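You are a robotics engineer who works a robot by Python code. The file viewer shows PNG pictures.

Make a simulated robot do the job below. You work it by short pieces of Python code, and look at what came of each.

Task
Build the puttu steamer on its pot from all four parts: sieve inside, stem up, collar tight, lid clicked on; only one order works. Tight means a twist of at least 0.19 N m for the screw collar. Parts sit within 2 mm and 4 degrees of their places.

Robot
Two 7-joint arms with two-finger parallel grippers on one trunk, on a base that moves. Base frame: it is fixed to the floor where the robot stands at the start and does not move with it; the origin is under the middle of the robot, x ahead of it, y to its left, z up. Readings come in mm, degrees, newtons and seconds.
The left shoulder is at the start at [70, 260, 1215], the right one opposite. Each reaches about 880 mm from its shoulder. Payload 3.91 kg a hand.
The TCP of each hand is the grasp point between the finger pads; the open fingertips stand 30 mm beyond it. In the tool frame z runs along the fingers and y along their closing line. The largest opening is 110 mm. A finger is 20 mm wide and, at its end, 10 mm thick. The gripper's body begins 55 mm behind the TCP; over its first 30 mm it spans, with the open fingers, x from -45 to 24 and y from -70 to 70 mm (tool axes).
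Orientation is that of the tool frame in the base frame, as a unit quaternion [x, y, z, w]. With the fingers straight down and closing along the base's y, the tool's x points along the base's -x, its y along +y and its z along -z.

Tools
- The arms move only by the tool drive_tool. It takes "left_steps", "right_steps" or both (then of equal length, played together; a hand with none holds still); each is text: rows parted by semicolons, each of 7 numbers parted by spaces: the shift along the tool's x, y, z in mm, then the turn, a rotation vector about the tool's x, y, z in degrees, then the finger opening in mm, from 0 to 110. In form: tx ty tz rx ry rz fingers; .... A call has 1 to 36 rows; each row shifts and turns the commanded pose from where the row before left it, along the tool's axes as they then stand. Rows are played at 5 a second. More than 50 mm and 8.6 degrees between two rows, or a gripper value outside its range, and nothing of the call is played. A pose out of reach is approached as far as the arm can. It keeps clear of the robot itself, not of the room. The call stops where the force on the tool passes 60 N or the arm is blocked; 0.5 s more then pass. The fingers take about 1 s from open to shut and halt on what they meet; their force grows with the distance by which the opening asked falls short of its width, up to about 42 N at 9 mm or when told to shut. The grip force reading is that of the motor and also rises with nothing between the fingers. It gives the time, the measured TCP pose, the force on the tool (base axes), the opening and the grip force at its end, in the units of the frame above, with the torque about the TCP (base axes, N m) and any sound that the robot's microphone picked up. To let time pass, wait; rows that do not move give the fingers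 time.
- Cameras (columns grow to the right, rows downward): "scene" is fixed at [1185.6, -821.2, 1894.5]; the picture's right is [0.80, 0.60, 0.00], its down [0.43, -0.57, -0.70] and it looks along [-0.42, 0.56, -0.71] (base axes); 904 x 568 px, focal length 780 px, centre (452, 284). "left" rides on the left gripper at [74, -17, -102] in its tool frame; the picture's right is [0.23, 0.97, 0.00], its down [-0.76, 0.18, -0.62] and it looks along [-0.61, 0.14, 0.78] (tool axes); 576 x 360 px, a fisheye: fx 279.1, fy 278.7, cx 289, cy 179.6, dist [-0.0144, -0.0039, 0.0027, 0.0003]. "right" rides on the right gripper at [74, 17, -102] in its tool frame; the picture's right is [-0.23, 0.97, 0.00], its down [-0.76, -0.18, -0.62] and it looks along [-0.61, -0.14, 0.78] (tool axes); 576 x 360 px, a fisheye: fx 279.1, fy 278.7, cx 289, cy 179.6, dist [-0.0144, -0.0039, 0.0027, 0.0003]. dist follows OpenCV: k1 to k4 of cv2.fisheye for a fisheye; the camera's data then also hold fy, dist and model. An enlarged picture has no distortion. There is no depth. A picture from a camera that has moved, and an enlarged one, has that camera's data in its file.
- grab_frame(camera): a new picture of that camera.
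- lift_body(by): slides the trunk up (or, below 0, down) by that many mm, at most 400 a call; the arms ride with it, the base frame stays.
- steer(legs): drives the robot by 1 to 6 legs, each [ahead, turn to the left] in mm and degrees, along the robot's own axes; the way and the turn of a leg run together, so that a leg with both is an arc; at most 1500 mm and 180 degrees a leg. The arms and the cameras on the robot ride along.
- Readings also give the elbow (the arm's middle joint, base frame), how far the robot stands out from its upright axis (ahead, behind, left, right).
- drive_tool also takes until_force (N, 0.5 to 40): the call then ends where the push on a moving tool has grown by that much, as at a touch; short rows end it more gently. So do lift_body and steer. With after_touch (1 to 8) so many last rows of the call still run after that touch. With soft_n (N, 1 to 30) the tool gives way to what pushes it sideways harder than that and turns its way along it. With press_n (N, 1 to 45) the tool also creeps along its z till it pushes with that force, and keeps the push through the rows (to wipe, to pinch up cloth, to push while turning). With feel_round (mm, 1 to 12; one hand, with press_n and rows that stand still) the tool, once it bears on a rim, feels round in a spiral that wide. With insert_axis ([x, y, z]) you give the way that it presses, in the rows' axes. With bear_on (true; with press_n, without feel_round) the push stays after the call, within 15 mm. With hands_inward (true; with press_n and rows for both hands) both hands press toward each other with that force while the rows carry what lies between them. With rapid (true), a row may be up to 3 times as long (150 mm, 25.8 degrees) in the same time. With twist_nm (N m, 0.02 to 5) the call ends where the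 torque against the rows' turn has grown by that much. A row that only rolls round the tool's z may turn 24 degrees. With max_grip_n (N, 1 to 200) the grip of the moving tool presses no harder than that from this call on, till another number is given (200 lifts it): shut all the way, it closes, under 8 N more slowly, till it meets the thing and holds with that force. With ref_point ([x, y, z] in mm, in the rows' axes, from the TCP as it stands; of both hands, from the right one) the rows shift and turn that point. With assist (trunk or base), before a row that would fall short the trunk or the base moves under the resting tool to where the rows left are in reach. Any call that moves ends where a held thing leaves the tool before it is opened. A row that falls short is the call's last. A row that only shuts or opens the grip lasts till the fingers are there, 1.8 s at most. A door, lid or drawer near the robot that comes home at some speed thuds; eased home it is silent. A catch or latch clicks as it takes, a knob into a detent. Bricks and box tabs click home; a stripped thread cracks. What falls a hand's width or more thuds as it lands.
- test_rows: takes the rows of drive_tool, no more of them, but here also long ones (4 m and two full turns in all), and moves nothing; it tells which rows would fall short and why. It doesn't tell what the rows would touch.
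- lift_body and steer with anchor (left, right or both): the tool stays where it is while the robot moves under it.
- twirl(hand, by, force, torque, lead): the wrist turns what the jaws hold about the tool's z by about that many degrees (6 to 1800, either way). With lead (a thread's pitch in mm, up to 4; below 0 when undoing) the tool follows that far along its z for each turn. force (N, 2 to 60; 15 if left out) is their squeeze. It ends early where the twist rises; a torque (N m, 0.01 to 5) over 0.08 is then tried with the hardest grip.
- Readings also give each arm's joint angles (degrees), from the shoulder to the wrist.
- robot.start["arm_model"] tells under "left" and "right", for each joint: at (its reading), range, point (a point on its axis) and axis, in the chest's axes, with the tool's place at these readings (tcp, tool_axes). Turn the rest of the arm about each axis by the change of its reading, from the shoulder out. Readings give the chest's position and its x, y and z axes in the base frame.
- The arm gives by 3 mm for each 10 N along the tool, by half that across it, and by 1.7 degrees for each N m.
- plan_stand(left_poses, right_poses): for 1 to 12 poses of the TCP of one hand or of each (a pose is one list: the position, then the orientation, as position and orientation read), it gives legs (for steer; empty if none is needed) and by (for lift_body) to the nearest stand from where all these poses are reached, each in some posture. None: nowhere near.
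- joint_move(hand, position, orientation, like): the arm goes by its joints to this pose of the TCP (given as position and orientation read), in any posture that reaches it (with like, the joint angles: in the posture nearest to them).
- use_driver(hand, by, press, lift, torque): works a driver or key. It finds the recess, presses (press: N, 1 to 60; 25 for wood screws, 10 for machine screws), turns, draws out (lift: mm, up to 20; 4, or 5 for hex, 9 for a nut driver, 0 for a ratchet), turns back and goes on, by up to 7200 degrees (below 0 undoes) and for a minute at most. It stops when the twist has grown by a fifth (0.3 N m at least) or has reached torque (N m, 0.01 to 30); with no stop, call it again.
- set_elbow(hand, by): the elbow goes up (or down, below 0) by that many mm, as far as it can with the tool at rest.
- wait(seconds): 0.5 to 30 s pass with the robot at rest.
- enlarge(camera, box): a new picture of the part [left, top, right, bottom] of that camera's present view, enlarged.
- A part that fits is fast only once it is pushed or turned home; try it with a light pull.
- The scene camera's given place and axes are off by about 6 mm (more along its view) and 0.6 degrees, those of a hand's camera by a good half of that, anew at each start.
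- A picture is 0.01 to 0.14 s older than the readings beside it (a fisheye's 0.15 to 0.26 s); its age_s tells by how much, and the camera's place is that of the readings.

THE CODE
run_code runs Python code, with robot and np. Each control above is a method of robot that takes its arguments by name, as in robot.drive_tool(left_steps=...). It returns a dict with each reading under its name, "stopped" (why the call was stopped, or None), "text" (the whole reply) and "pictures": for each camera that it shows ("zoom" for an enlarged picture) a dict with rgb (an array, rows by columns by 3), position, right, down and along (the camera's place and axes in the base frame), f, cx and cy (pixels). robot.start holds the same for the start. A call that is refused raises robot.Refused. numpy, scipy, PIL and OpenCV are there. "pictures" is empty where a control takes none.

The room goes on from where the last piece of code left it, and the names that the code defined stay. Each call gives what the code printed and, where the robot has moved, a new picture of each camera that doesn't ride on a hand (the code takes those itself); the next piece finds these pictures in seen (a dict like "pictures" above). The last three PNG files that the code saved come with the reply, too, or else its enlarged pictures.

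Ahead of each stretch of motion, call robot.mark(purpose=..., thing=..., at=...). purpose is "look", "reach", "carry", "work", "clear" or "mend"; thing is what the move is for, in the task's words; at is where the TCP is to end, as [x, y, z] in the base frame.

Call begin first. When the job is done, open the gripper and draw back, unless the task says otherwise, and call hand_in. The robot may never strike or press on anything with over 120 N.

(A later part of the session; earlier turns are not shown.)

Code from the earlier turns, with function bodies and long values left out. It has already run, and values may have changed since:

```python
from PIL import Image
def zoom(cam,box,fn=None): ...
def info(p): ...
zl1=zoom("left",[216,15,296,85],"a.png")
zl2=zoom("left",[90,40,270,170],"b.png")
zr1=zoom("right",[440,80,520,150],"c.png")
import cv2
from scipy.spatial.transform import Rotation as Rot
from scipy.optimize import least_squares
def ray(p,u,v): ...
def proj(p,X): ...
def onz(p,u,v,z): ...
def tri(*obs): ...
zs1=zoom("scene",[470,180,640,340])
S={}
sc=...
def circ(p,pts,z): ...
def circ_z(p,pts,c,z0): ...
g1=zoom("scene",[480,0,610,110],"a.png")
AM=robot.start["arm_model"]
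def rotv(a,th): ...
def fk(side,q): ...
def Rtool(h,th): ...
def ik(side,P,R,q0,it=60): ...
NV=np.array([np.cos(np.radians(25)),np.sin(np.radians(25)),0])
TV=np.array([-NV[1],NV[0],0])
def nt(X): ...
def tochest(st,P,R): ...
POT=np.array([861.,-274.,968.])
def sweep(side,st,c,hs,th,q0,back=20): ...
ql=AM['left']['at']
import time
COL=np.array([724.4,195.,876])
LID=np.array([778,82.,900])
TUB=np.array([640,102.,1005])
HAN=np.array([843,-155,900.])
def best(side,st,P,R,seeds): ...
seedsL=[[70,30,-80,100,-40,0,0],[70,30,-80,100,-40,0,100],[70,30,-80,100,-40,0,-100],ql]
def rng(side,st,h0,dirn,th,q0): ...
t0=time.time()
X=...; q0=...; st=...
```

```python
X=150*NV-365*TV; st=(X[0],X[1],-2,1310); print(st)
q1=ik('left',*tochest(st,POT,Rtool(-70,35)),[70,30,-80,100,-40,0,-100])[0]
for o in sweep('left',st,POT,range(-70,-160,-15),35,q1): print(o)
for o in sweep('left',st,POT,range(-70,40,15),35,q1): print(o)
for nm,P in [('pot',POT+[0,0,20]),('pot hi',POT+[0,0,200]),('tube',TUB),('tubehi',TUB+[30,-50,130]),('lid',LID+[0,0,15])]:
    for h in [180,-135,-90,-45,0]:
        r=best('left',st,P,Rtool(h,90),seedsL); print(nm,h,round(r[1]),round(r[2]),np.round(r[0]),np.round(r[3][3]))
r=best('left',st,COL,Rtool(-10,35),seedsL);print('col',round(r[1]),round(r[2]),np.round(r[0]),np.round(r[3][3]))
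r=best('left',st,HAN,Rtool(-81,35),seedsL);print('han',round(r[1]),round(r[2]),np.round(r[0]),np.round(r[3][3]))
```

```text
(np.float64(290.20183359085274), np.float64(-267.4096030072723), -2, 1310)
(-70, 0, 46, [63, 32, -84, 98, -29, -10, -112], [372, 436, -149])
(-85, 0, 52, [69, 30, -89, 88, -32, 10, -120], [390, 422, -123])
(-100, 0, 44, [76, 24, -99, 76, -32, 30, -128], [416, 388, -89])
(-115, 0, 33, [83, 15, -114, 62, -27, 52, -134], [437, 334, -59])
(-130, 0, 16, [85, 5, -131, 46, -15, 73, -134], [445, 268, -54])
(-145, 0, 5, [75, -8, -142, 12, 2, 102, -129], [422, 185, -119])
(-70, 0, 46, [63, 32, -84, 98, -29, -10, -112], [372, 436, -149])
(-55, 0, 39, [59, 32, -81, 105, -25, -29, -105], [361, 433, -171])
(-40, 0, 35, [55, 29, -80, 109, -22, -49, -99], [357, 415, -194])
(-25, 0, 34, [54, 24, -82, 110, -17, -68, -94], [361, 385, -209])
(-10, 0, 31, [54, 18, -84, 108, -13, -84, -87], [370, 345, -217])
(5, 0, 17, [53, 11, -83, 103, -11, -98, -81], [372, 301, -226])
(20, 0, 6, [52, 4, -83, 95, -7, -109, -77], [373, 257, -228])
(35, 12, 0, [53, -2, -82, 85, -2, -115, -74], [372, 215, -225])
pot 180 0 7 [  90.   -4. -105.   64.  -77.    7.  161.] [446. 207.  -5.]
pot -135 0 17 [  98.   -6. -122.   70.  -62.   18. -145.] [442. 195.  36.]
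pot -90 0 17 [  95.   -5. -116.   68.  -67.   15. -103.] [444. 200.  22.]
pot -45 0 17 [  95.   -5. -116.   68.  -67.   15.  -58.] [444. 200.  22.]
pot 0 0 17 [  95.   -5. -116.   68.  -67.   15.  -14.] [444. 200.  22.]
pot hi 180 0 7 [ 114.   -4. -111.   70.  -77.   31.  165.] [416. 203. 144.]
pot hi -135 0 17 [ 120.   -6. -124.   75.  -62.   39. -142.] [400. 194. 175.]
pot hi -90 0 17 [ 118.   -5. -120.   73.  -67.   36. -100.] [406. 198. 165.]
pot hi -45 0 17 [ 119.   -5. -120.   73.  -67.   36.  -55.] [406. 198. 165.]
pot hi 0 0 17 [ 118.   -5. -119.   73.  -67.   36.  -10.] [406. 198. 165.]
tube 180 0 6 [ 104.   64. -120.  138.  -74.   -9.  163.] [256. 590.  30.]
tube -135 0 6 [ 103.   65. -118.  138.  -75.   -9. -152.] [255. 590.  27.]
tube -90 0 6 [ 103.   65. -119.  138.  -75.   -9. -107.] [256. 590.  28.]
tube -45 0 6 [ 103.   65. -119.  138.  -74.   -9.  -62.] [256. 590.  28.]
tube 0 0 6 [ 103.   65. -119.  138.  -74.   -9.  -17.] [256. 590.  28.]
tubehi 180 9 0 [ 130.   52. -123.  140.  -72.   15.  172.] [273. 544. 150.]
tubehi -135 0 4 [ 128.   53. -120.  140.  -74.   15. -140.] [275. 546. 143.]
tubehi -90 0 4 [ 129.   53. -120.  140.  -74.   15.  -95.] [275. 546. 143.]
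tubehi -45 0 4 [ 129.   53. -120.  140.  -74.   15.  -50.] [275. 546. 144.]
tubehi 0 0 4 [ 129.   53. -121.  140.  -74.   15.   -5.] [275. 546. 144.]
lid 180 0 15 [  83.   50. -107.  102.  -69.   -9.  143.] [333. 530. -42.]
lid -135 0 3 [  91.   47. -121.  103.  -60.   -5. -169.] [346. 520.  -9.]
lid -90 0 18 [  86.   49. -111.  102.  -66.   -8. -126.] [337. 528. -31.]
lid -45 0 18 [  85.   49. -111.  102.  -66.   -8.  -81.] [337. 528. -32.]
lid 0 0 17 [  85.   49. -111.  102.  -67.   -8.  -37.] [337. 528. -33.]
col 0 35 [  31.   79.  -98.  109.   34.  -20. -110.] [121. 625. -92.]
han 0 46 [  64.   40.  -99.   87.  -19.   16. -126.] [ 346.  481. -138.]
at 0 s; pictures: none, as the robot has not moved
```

```python
from scipy.interpolate import PchipInterpolator
LAST=robot.start
def pose(side,r=None):
    r=r or LAST
    return np.array(r[side+'_position'],float), Rot.from_quat(r[side+'_orientation']).as_matrix()
CMD={'left':[np.array([564.7,285.3,1165.6]),Rtool(180,90),180.,90.,110.],'right':[np.array([361.9,-136.3,1236.9]),Rtool(180,90),180.,90.,110.]}
def show(r,sides=('left',)):
    print('t',r['time'],'stopped',r['stopped'])
    for s in sides:
        P,R=pose(s,r); c=CMD[s]
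        print(s,P,'dP',P-c[0],'dR',np.round(np.degrees(Rot.from_matrix(R@c[1].T).as_rotvec()),2),'F',r[s+'_contact_force'],'M',r[s+'_moment'],'w',r[s+'_grip_width'],'g',r[s+'_grip_force'],'\n  q',r[s+'_joint angles'],'elb',r[s+'_elbow'])
    ex=[l for l in r['text'].split('\n') if not any(l.startswith(k) for k in ('left_','right_','time','trunk travel','robot x','stands out','chest'))]
    if ex: print(ex)
def plan(side,wps,v=42,w=7.5,n=None,ease=True):
    """wps: (x,y,z,h,pitch,opening); smooth path from the commanded pose"""
    c=CMD[side]; W=np.array([list(c[0])+[c[2],c[3],c[4]]]+[list(x) for x in wps],float)
    cost=[max(np.linalg.norm(b[:3]-a[:3])/v,np.hypot(b[3]-a[3],b[4]-a[4])/w,0.3) for a,b in zip(W[:-1],W[1:])]
    s=np.r_[0,np.cumsum(cost)]; f=PchipInterpolator(s,W)
    N=n or int(np.ceil(s[-1]+(1.5 if ease else 0)))
    while True:
        sp=np.ones(N)
        if ease and N>=4: sp[0]=0.5; sp[-1]=0.35; sp[-2]=0.75
        u=np.cumsum(sp)/sp.sum()*s[-1]; Q=f(np.minimum(u,s[-1]))
        P,R=c[0],c[1]; rows=[]
        for q in Q:
            R2=Rtool(q[3],q[4]); rows.append(np.r_[R.T@(q[:3]-P),np.degrees(Rot.from_matrix(R.T@R2).as_rotvec()),np.clip(q[5],0,110)]); P,R=q[:3],R2
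        rows=np.array(rows)
        if n or (np.linalg.norm(rows[:,:3],axis=1).max()<49.5 and np.linalg.norm(rows[:,3:6],axis=1).max()<8.5): break
        N+=1
    return rows,[P,R,Q[-1][3],Q[-1][4],Q[-1][5]],Q
def txt(rows): return "; ".join(" ".join(f"{x:.3f}" for x in r) for r in rows)
def go(side,wps,v=42,w=7.5,n=None,ease=True,hold=0,**kw):
    global LAST
    rows,end,Q=plan(side,wps,v,w,n,ease)
    if hold: rows=np.r_[rows,np.tile(np.r_[np.zeros(6),rows[-1,6]],(hold,1))]
    r=robot.drive_tool(**{side+'_steps':txt(rows)},**kw); LAST=r; CMD[side]=end
    show(r,(side,)); return r
def zoom_at(cam,X,rad,fn=None):
    p=robot.grab_frame(camera=cam)['pictures'][cam]
    a=np.linspace(0,6.283,24); uv=proj(p,np.array(X)+rad*np.c_[np.cos(a),np.sin(a),0*a])
    H,Wd=p['rgb'].shape[:2]
    b=[int(max(0,uv[:,0].min())),int(max(0,uv[:,1].min())),int(min(Wd,uv[:,0].max())),int(min(H,uv[:,1].max()))]
    return zoom(cam,b,fn),p
PICS={}
PICS['L0_sieve']=zl1
PICS['L0_collar']=zoom_at('left',COL,70)[0]; PICS['L0_tube']=zoom_at('left',TUB,40)[0]; PICS['L0_pot']=zoom('left',[0,125,75,205]); PICS['R0_sieve']=zr1
robot.mark(purpose="reach",thing="sieve",at=[583,240,899])
r=go('left',[(583,240.5,955,180,90,45)])
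PICS['L1_sieve'],f1=zoom_at('left',[583,240.5,866],48,'a.png')
Image.fromarray(f1['rgb']).resize((1152,720),Image.LANCZOS).save('b.png')
Image.fromarray(PICS['L0_pot']['rgb']).save('c.png')
```

```text
t 1.9 stopped None
left [582.7 239.3 954.9] dP [-0.3 -1.2 -0.1] dR [-0.3 -0.  -0.1] F [0.1, -0.3, -0.3] M [0.01, 0.01, -0.01] w 44.5 g 0.0 
  q [107.3, 24.1, -122.7, 87.8, -64.9, 16.8, 152.9] elb [413.7, 391.5, 1302.5]
["left joints allow a turn about the tool's z of: [330.0, -20.0]"]
at 2 s; pictures: scene, a.png, b.png, c.png
```

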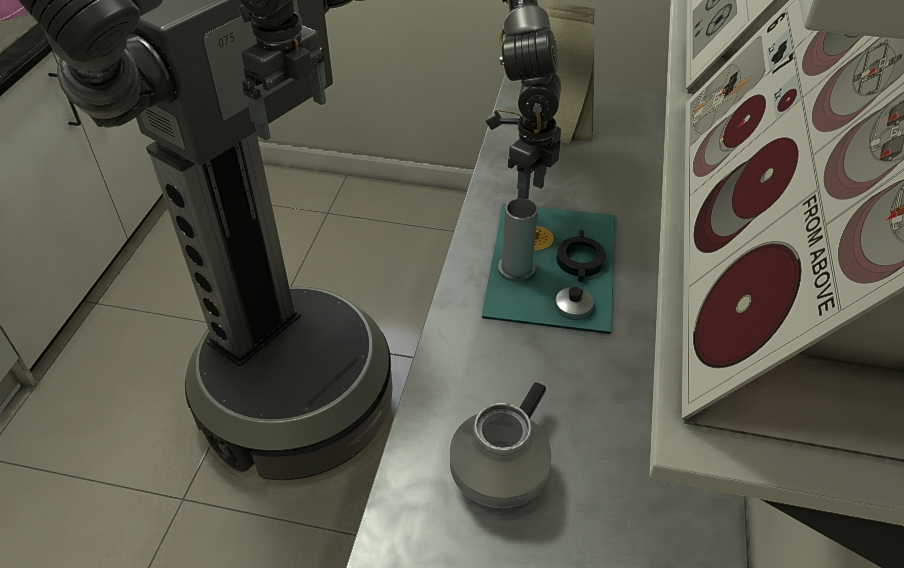

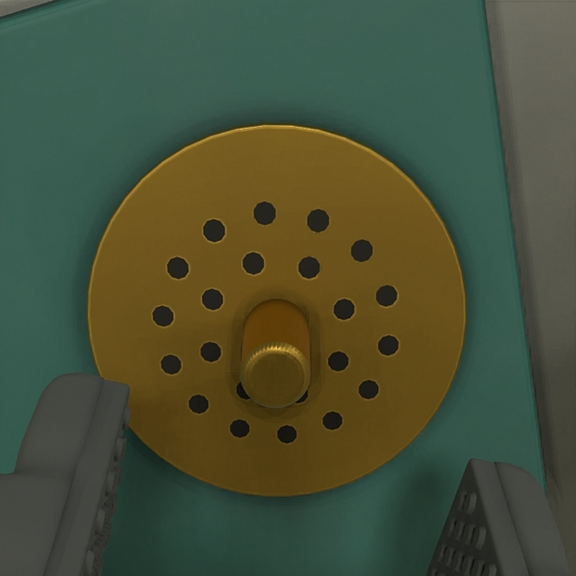

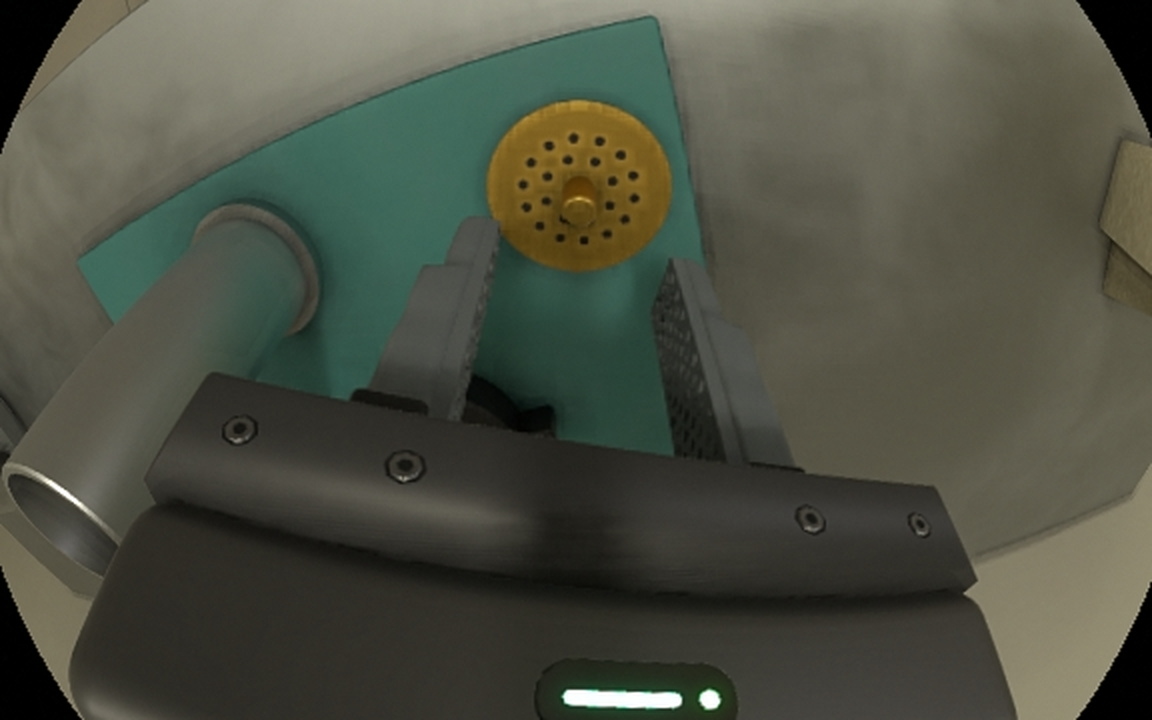

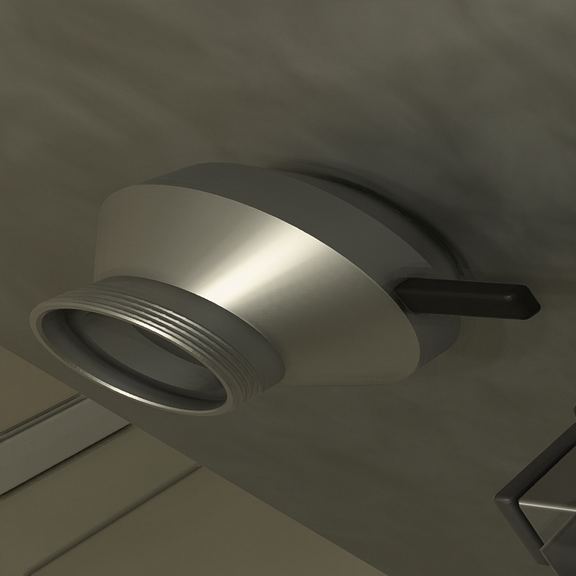

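```python
z=zoom("scene",[470,180,640,340],'a.png')
a=seen['scene']['rgb'].astype(int); b=sc['rgb'].astype(int)
for im in (a,b):
    m=(im[...,0]-im[...,2]>70)&(im[...,1]-im[...,2]>50); m[:150]=0; m[350:]=0; m[:,640:]=0; m[:,:450]=0
    ys,xs=np.nonzero(m); print(xs.mean(),ys.mean(),len(xs))
print(proj(sc,[583,240.5,865]))
print(tri((zl1,295,331),(PICS['L1_sieve'],275,376)))
```

```text
544.089430894309 240.21138211382114 123
540.7763157894736 218.67105263157896 76
[[532. 216.]]
(array([584.6, 239.3, 879.2]), [1.1, 1.1])
at 2 s; pictures: a.png
```

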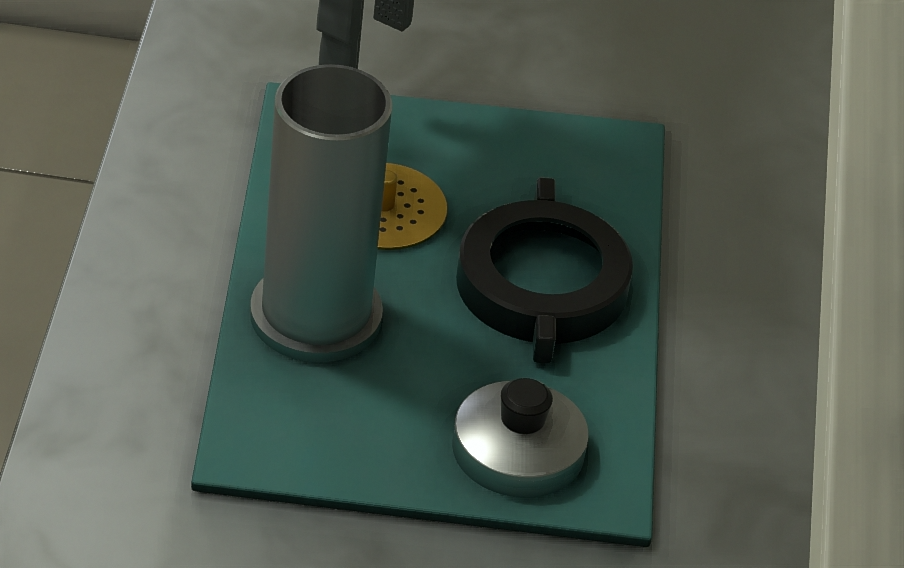

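```python
print(onz(z,382,205,863))
f=robot.grab_frame(camera='left')['pictures']['left']
Image.fromarray(f['rgb']).resize((1152,720),Image.LANCZOS).save('b.png')
f=robot.grab_frame(camera='right')['pictures']['right']
Image.fromarray(f['rgb']).resize((1152,720),Image.LANCZOS).save('c.png')
PICS['L1_sieve2'],_=zoom_at('left',onz(z,382,205,863),52,'a.png')
```

```text
[623.3 191.2 863. ]
at 2 s; pictures: b.png, c.png, a.png
```

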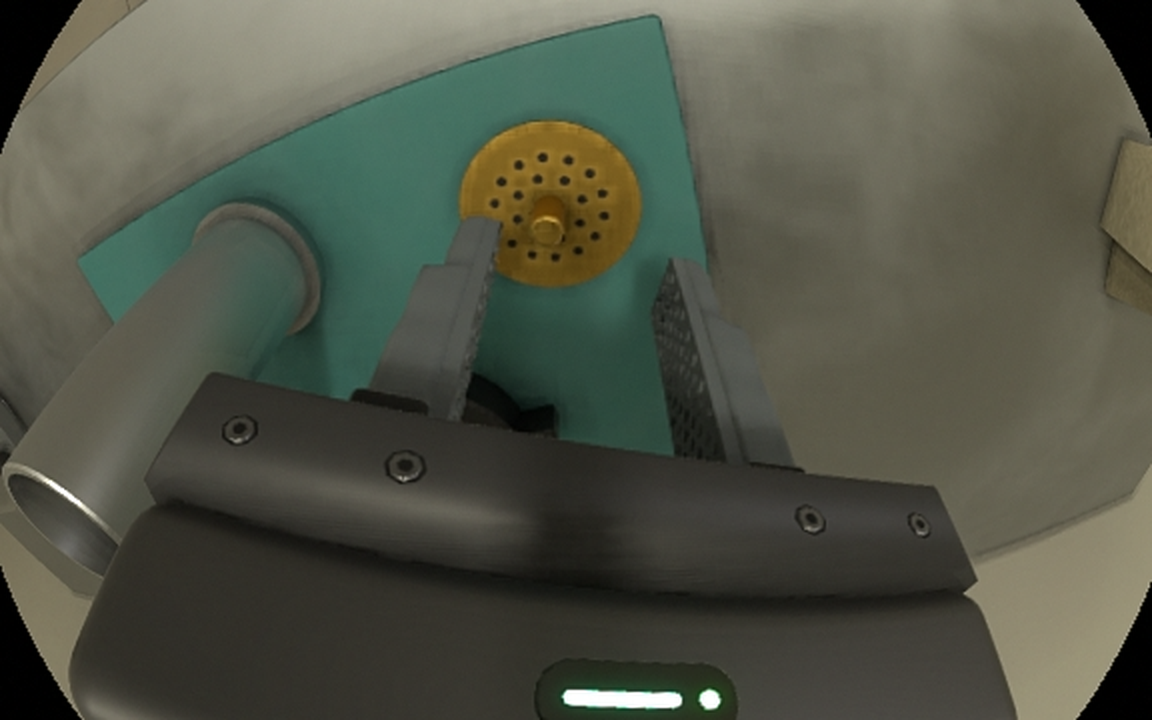

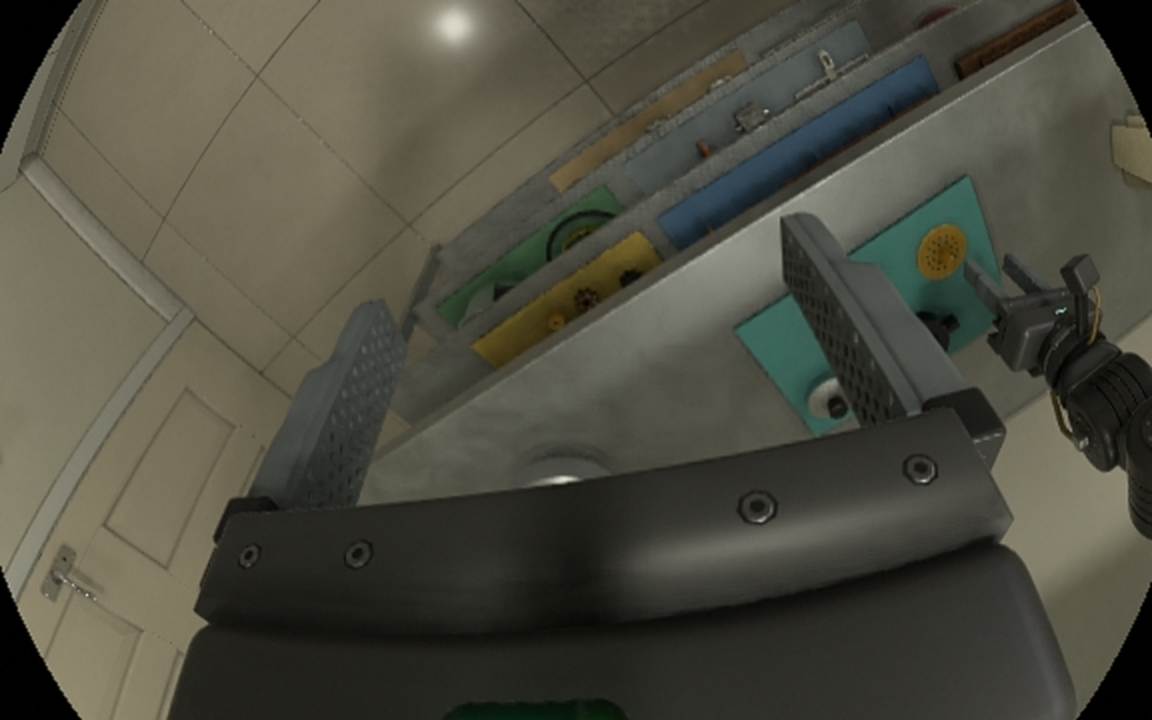

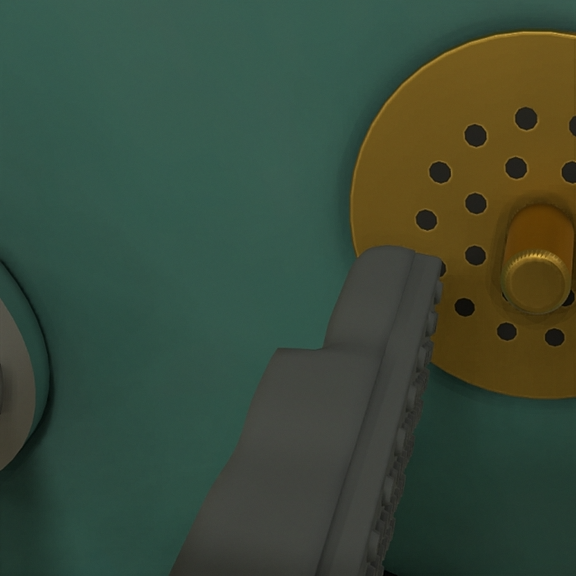

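```python
r=robot.wait(seconds=1.0); LAST=r; show(r)
z=zoom("scene",[470,180,640,340],'c.png')
PICS['L1_sieve2'],f=zoom_at('left',[623,191,863],55,'a.png')
Image.fromarray(f['rgb']).resize((1152,720),Image.LANCZOS).save('b.png')
```

```text
t 3.1 stopped None
left [582.7 239.6 955.3] dP [-0.3 -0.9  0.3] dR [-0.3 -0.  -0.1] F [0.2, 0.0, 0.0] M [-0.05, 0.0, -0.01] w 44.5 g 0.0 
  q [107.3, 24.1, -122.7, 87.9, -64.8, 16.8, 152.9] elb [413.7, 391.5, 1302.5]
at 3 s; pictures: scene, c.png, a.png, b.png
```

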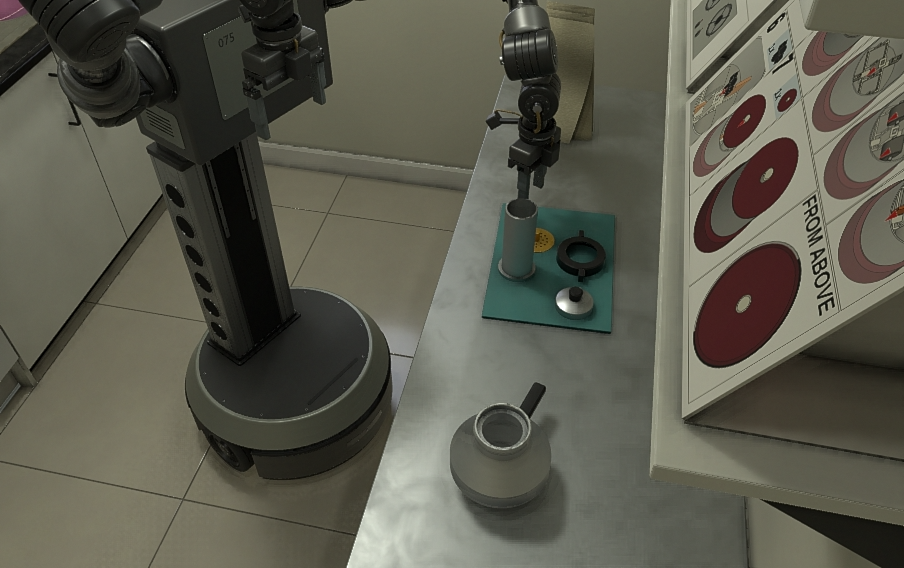

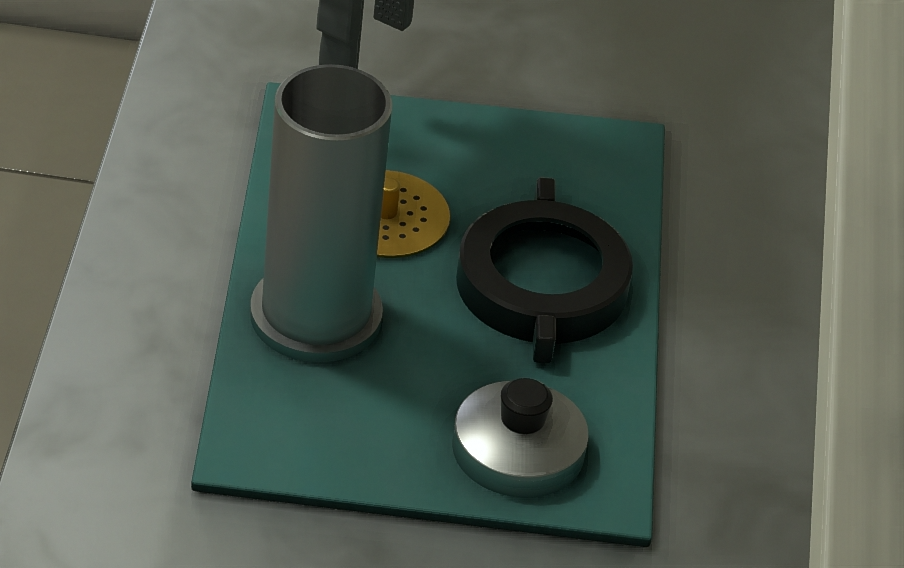

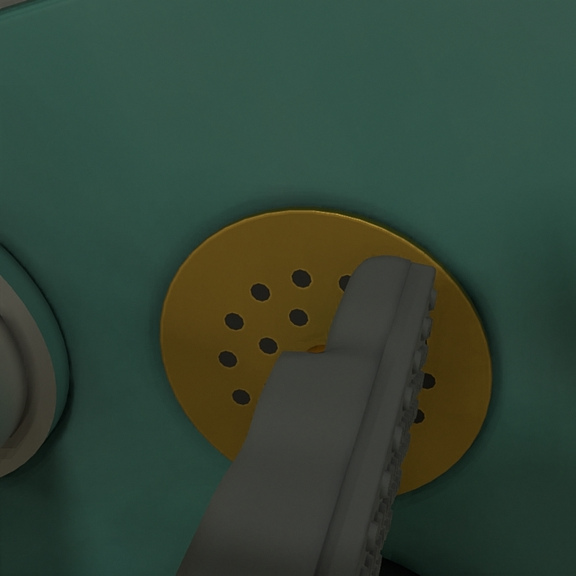

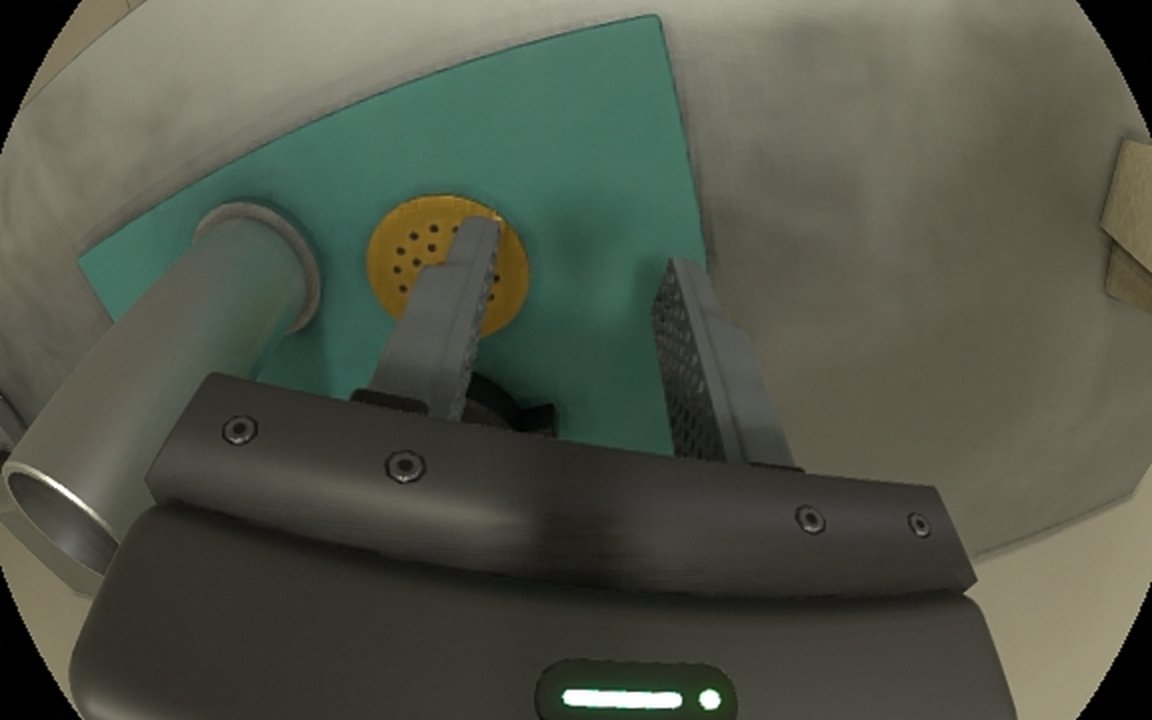

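```python
p=PICS['L1_sieve2']
print(circ(p,[(161,325),(300,210),(492,375),(410,491),(240,468),(215,234)],863))
print(circ(z,[(400,172),(450,216),(395,255),(435,243)],863))
PICS['S_tray2']=z
PICS['L1_tube']=zoom('left',[0,90,180,300]); PICS['L1_full']=f
print(circ(zl2,[(104,318),(150,279),(246,356),(210,402)],1005))
robot.mark(purpose="reach",thing="sieve",at=[627,187,897])
r=go('left',[(604,218,957,135,90,40),(626,190,945,99,90,34)])
PICS['L2_sieve'],f=zoom_at('left',[627,187,866],50,'a.png'); PICS['L2_full']=f
Image.fromarray(f['rgb']).resize((1152,720),Image.LANCZOS).save('b.png')
```

```text
(array([628.7, 194.8,  34.5]), 0.11)
(array([628.6, 187.9,  35. ]), 0.11)
(array([645.9, 103.7,  28.7]), 0.18)
t 6.4 stopped None
left [627.2 190.8 943.7] dP [ 1.2  0.8 -1.3] dR [0.2 0.  0.2] F [0.5, 0.9, 0.4] M [-0.01, 0.03, 0.02] w 34.5 g 0.0 
  q [104.6, 12.7, -126.0, 71.8, -62.8, 23.4, 69.5] elb [437.7, 318.6, 1291.6]
["left joints allow a turn about the tool's z of: [250.0, -110.0]"]
at 6 s; pictures: scene, a.png, b.png
```

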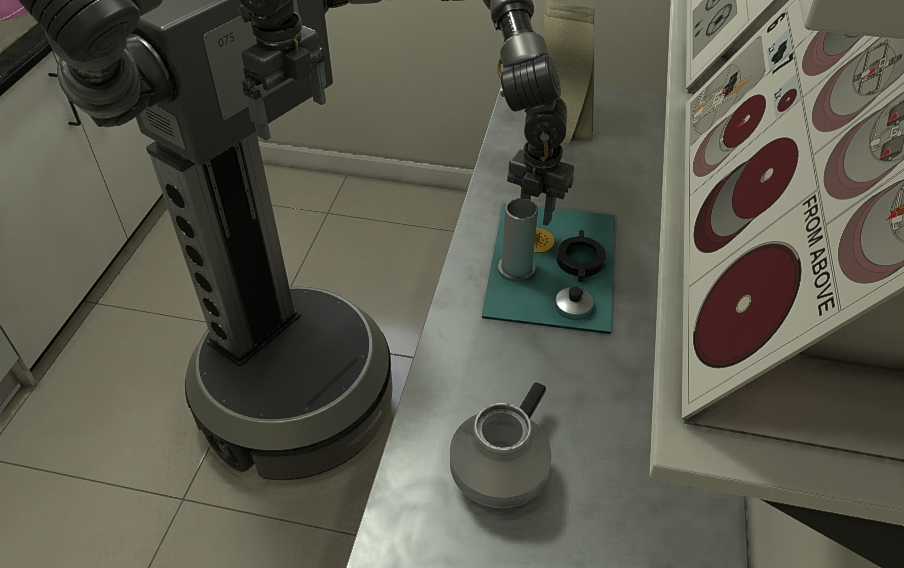

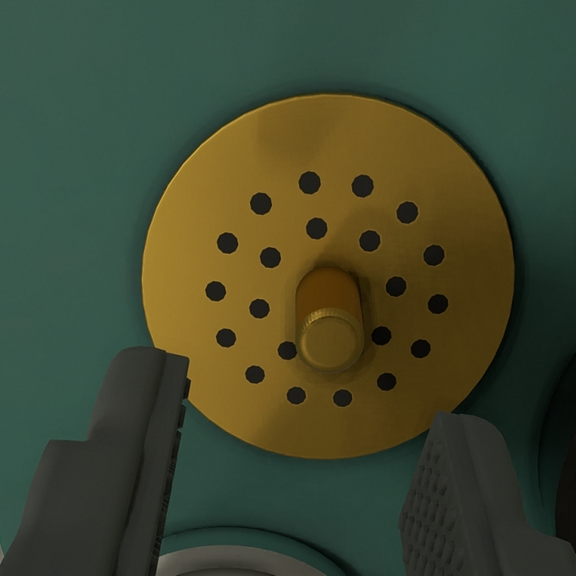

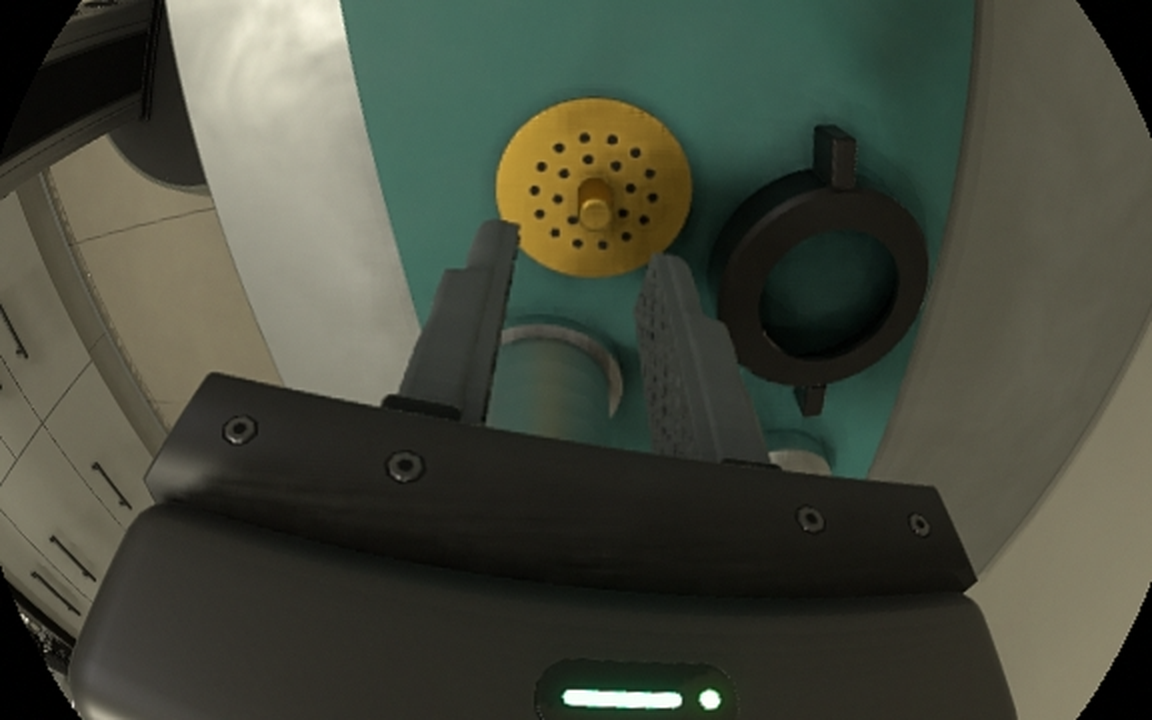

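```python
from scipy.ndimage import map_coordinates, gaussian_filter
from PIL import ImageDraw
def cpts(c,r,a,nrm=None):
    a=np.radians(np.atleast_1d(a)); 
    if nrm is None: e1,e2=np.array([1.,0,0]),np.array([0,1.,0])
    else:
        nrm=np.array(nrm)/np.linalg.norm(nrm); e1=np.cross([0,1.,0],nrm); e1/=np.linalg.norm(e1); e2=np.cross(nrm,e1)
    return np.array(c)+r*(np.cos(a)[:,None]*e1+np.sin(a)[:,None]*e2)
def edges(p,c,r,k=5,sign=0,arc=(0,360),step=4,thr=2.0,nrm=None):
    im=gaussian_filter(p['rgb'].astype(float),(0.8,0.8,0)); H,W=im.shape[:2]
    a=np.arange(arc[0],arc[1],step); uv=proj(p,cpts(c,r,a,nrm)); tg=proj(p,cpts(c,r,a+0.5,nrm))-uv; tg/=np.linalg.norm(tg,axis=1)[:,None]
    nr=np.c_[tg[:,1],-tg[:,0]]; nr*=np.sign(((uv-proj(p,c))*nr).sum(1))[:,None]
    s=np.arange(-k,k+.01,0.25); out=[]
    for u,n_,t_ in zip(uv,nr,tg):
        if not(k+3<u[0]<W-k-3 and k+3<u[1]<H-k-3): continue
        pr=np.zeros((len(s),3))
        for o in (-2,0,2):
            xy=u+o*t_+s[:,None]*n_
            pr+=np.stack([map_coordinates(im[...,ch],[xy[:,1],xy[:,0]],order=1) for ch in range(3)],1)/3
        g=(pr[4:]-pr[:-4]); g=np.linalg.norm(g,axis=1)/1.73 if sign==0 else sign*g.mean(1)
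        i=int(np.argmax(g))
        if g[i]<thr or i in(0,len(g)-1): continue
        lo,hi=max(0,i-3),min(len(g),i+4); w=np.clip(g[lo:hi]-0.7*g[i],0,None)
        out.append(u+n_*(s[2:-2][lo:hi]@w/w.sum()))
    return np.array(out)
def rays(p,uv):
    uv=np.array(uv,float)
    if p.get('model')=='fisheye':
        K=np.array([[p['f'],0,p['cx']],[0,p['fy'],p['cy']],[0,0,1.]]); xy=cv2.fisheye.undistortPoints(uv[None],K,np.array(p['dist'],float))[0]
    else: xy=(uv-[p['cx'],p['cy']])/p['f']
    d=xy[:,:1]*np.array(p['right'])+xy[:,1:]*np.array(p['down'])+np.array(p['along'])
    return d/np.linalg.norm(d,axis=1)[:,None]
def rres(p,uv,c,r):
    d=rays(p,uv); o=np.array(p['position']); P=o+d*((c[2]-o[2])/d[:,2])[:,None]
    return np.hypot(P[:,0]-c[0],P[:,1]-c[1])-r
def snap(p,c,r,ks=(8,4,2.5),sign=0,arc=(0,360),tol=0.25,thr=2.0,step=4):
    """edge points of a level circle near the guess"""
    c=np.array(c,float)
    for k in ks:
        uv=edges(p,c,r,k,sign,arc,thr=thr,step=step)
        f=least_squares(lambda q:np.r_[rres(p,uv,[q[0],q[1],c[2]],q[2]),0.02*(q[2]-r)],[c[0],c[1],r],loss='cauchy',f_scale=0.2)
        c[:2]=f.x[:2]; r=f.x[2]
    e=rres(p,uv,c,r); return uv[abs(e)<tol],c,r
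def over(p,items,fn=None,pts=None):
    im=Image.fromarray(p['rgb']).copy(); d=ImageDraw.Draw(im)
    for c,r in items:
        for u,v in proj(p,cpts(c,r,np.arange(0,360,5))): d.point((u,v),fill=(255,0,0)); d.point((u+1,v),fill=(255,0,0))
    for uv in (pts or []):
        for u,v in uv: d.ellipse((u-1,v-1,u+1,v+1),fill=(0,255,255))
    if fn: im.save(fn)
    return im
def tile(ims,fn):
    W=sum(i.width for i in ims); H=max(i.height for i in ims); o=Image.new('RGB',(W,H)); x=0
    for i in ims: o.paste(i,(x,0)); x+=i.width
    o.save(fn)
PICS['L2_sieve'],f=zoom_at('left',[627,191,866],46); PICS['L2_collar'],_=zoom_at('left',[724,195,878],62)
PICS['L2_flange'],_=zoom_at('left',[642,102,866],45)
tile([Image.fromarray(PICS[k]['rgb']) for k in ('L2_sieve','L2_collar','L2_flange')],'a.png')
tile([Image.fromarray(PICS[k]['rgb']) for k in ('L0_collar','L0_tube','L1_tube')],'b.png')
```

```text
at 6 s; pictures: a.png, b.png
```

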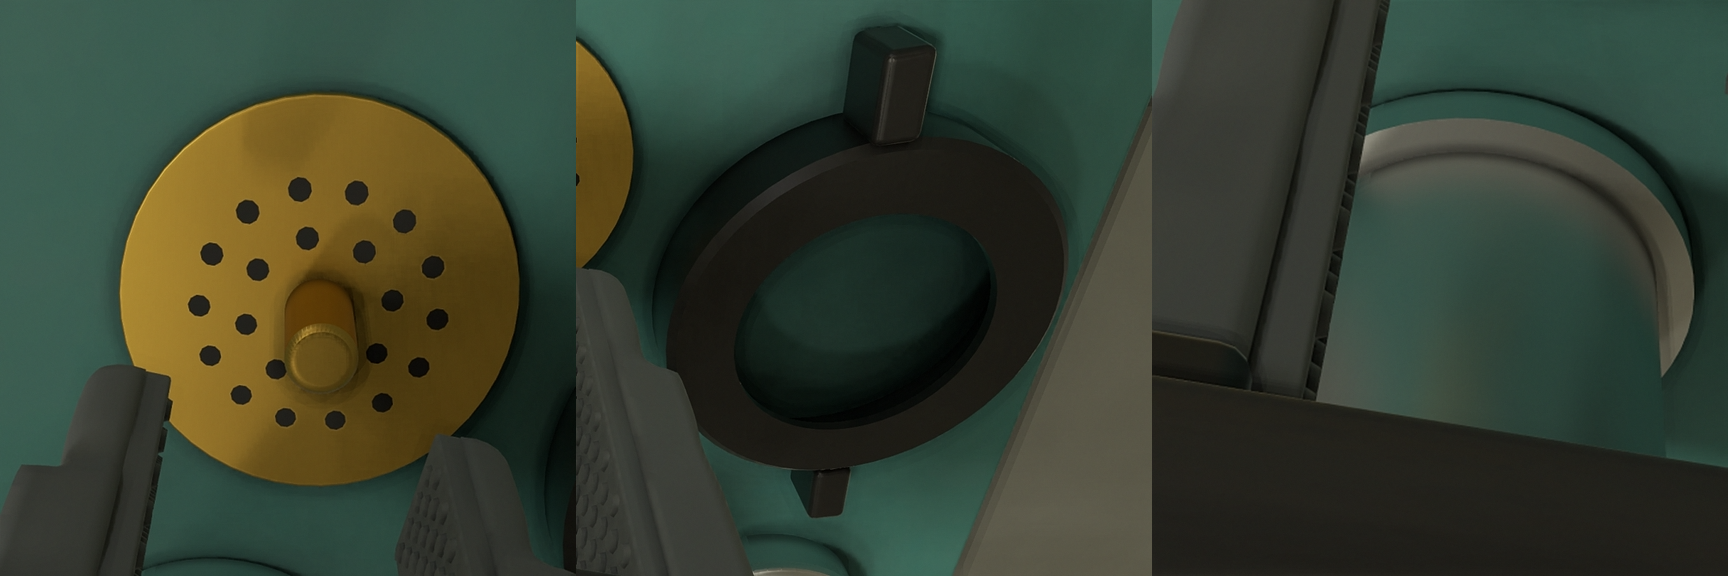

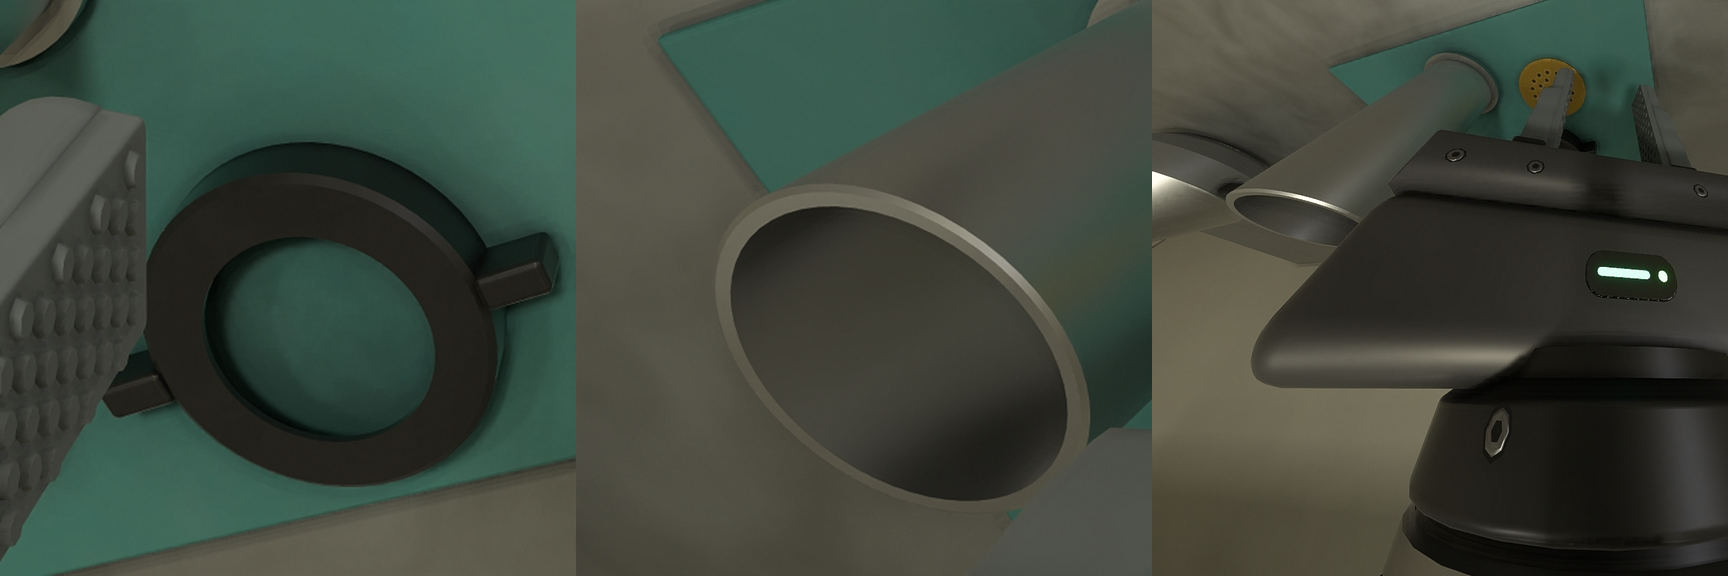

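```python
def chan(p,w):
    q=dict(p); g=p['rgb'].astype(float)@np.array(w,float); q['rgb']=np.repeat(g[...,None],3,2); return q
YEL=[1,-1,0]; GRN=[-1,1,0]
OBS=[]  # (camera, stop, picture, circle name, uv)
def add(cam,stop,p,name,c,r,w=None,sign=0,ks=(10,5,2.5),arc=(0,360),thr=2.0,tol=0.25):
    uv,c2,r2=snap(chan(p,w) if w else p,c,r,ks,sign,arc,tol=tol,thr=thr)
    OBS[:]=[o for o in OBS if not(o[0]==cam and o[1]==stop and o[3]==name)]
    OBS.append((cam,stop,p,name,uv)); print(cam,stop,name,len(uv),c2,round(r2,2))
    return over(p,[(c2,r2)],pts=[uv])
ims=[add('left','L0',zl1,'s_old',[583,240.6,864],34.5,YEL,-1,thr=6),
add('right','R0',zr1,'s_old',onz(zr1,226,331,864),34.5,YEL,-1,thr=6),
add('scene','S',zs1,'s_old',onz(zs1,358,134,864),35,YEL,-1,thr=6,arc=(-30,70)),
add('scene','S',PICS['S_tray2'],'s_new',[628.6,187.9,863],35,YEL,-1,thr=6,arc=(-50,110)),
add('left','L1',PICS['L1_sieve2'],'s_new',[628.7,194.8,863],34.5,YEL,-1,thr=6),
add('left','L2',PICS['L2_sieve'],'s_new',circ(PICS['L2_sieve'],[(120,290),(320,94),(519,290),(320,486)],863)[0][:2].tolist()+[863],34.5,YEL,-1,thr=6)]
tile(ims[4:6]+ims[:1],'a.png')
def guess(p,pts,z): 
    c,_=circ(p,pts,z); return [c[0],c[1],z],c[2]
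ims=[add('scene','S',S['collar'],'c_hole',[724.4,194,880],30,GRN,-1,ks=(4,3,2),thr=0.8),
add('left','L0',PICS['L0_collar'],'c_hole',*guess(PICS['L0_collar'],[(204,320),(300,237),(435,355),(345,441)],880),GRN,-1,ks=(4,3,2),thr=0.8),
add('left','L2',PICS['L2_collar'],'c_hole',*guess(PICS['L2_collar'],[(158,357),(325,214),(421,290),(235,428)],880),GRN,-1,ks=(4,3,2),thr=0.8)]
tile(ims,'b.png')
ims=[add('scene','S',zs1,'t_in',[639.4,102.1,1005.5],25.8,None,1,ks=(3,2,2)),
add('left','L0',PICS['L0_tube'],'t_in',*guess(PICS['L0_tube'],[(155,290),(250,207),(491,410),(395,501)],1005),None,1,ks=(4,3,2)),
add('left','L2',PICS['L2_flange'],'t_fl',*guess(PICS['L2_flange'],[(220,133),(320,118),(480,180),(541,280),(520,365)],866),GRN,1,ks=(4,3,2),arc=(-10,120))]
tile(ims,'c.png')
```

```text
left L0 s_old 90 [583.  240.5 864. ] 34.66
right R0 s_old 84 [584.7 240.5 864. ] 35.1
scene S s_old 24 [579.9 232.7 864. ] 35.89
scene S s_new 40 [627.8 187.6 863. ] 35.54
left L1 s_new 74 [628.5 194.7 863. ] 34.49
left L2 s_new 83 [630.7 196.2 863. ] 34.33
scene S c_hole 89 [724.5 194.  880. ] 30.09
left L0 c_hole 89 [727.1 199.6 880. ] 29.82
left L2 c_hole 89 [726.1 201.2 880. ] 29.63
scene S t_in 90 [ 638.9  102.5 1005.5] 25.88
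left L0 t_in 90 [ 646.2  102.6 1005. ] 25.95
left L2 t_fl 32 [644.5 106.  866. ] 34.9
at 6 s; pictures: a.png
```

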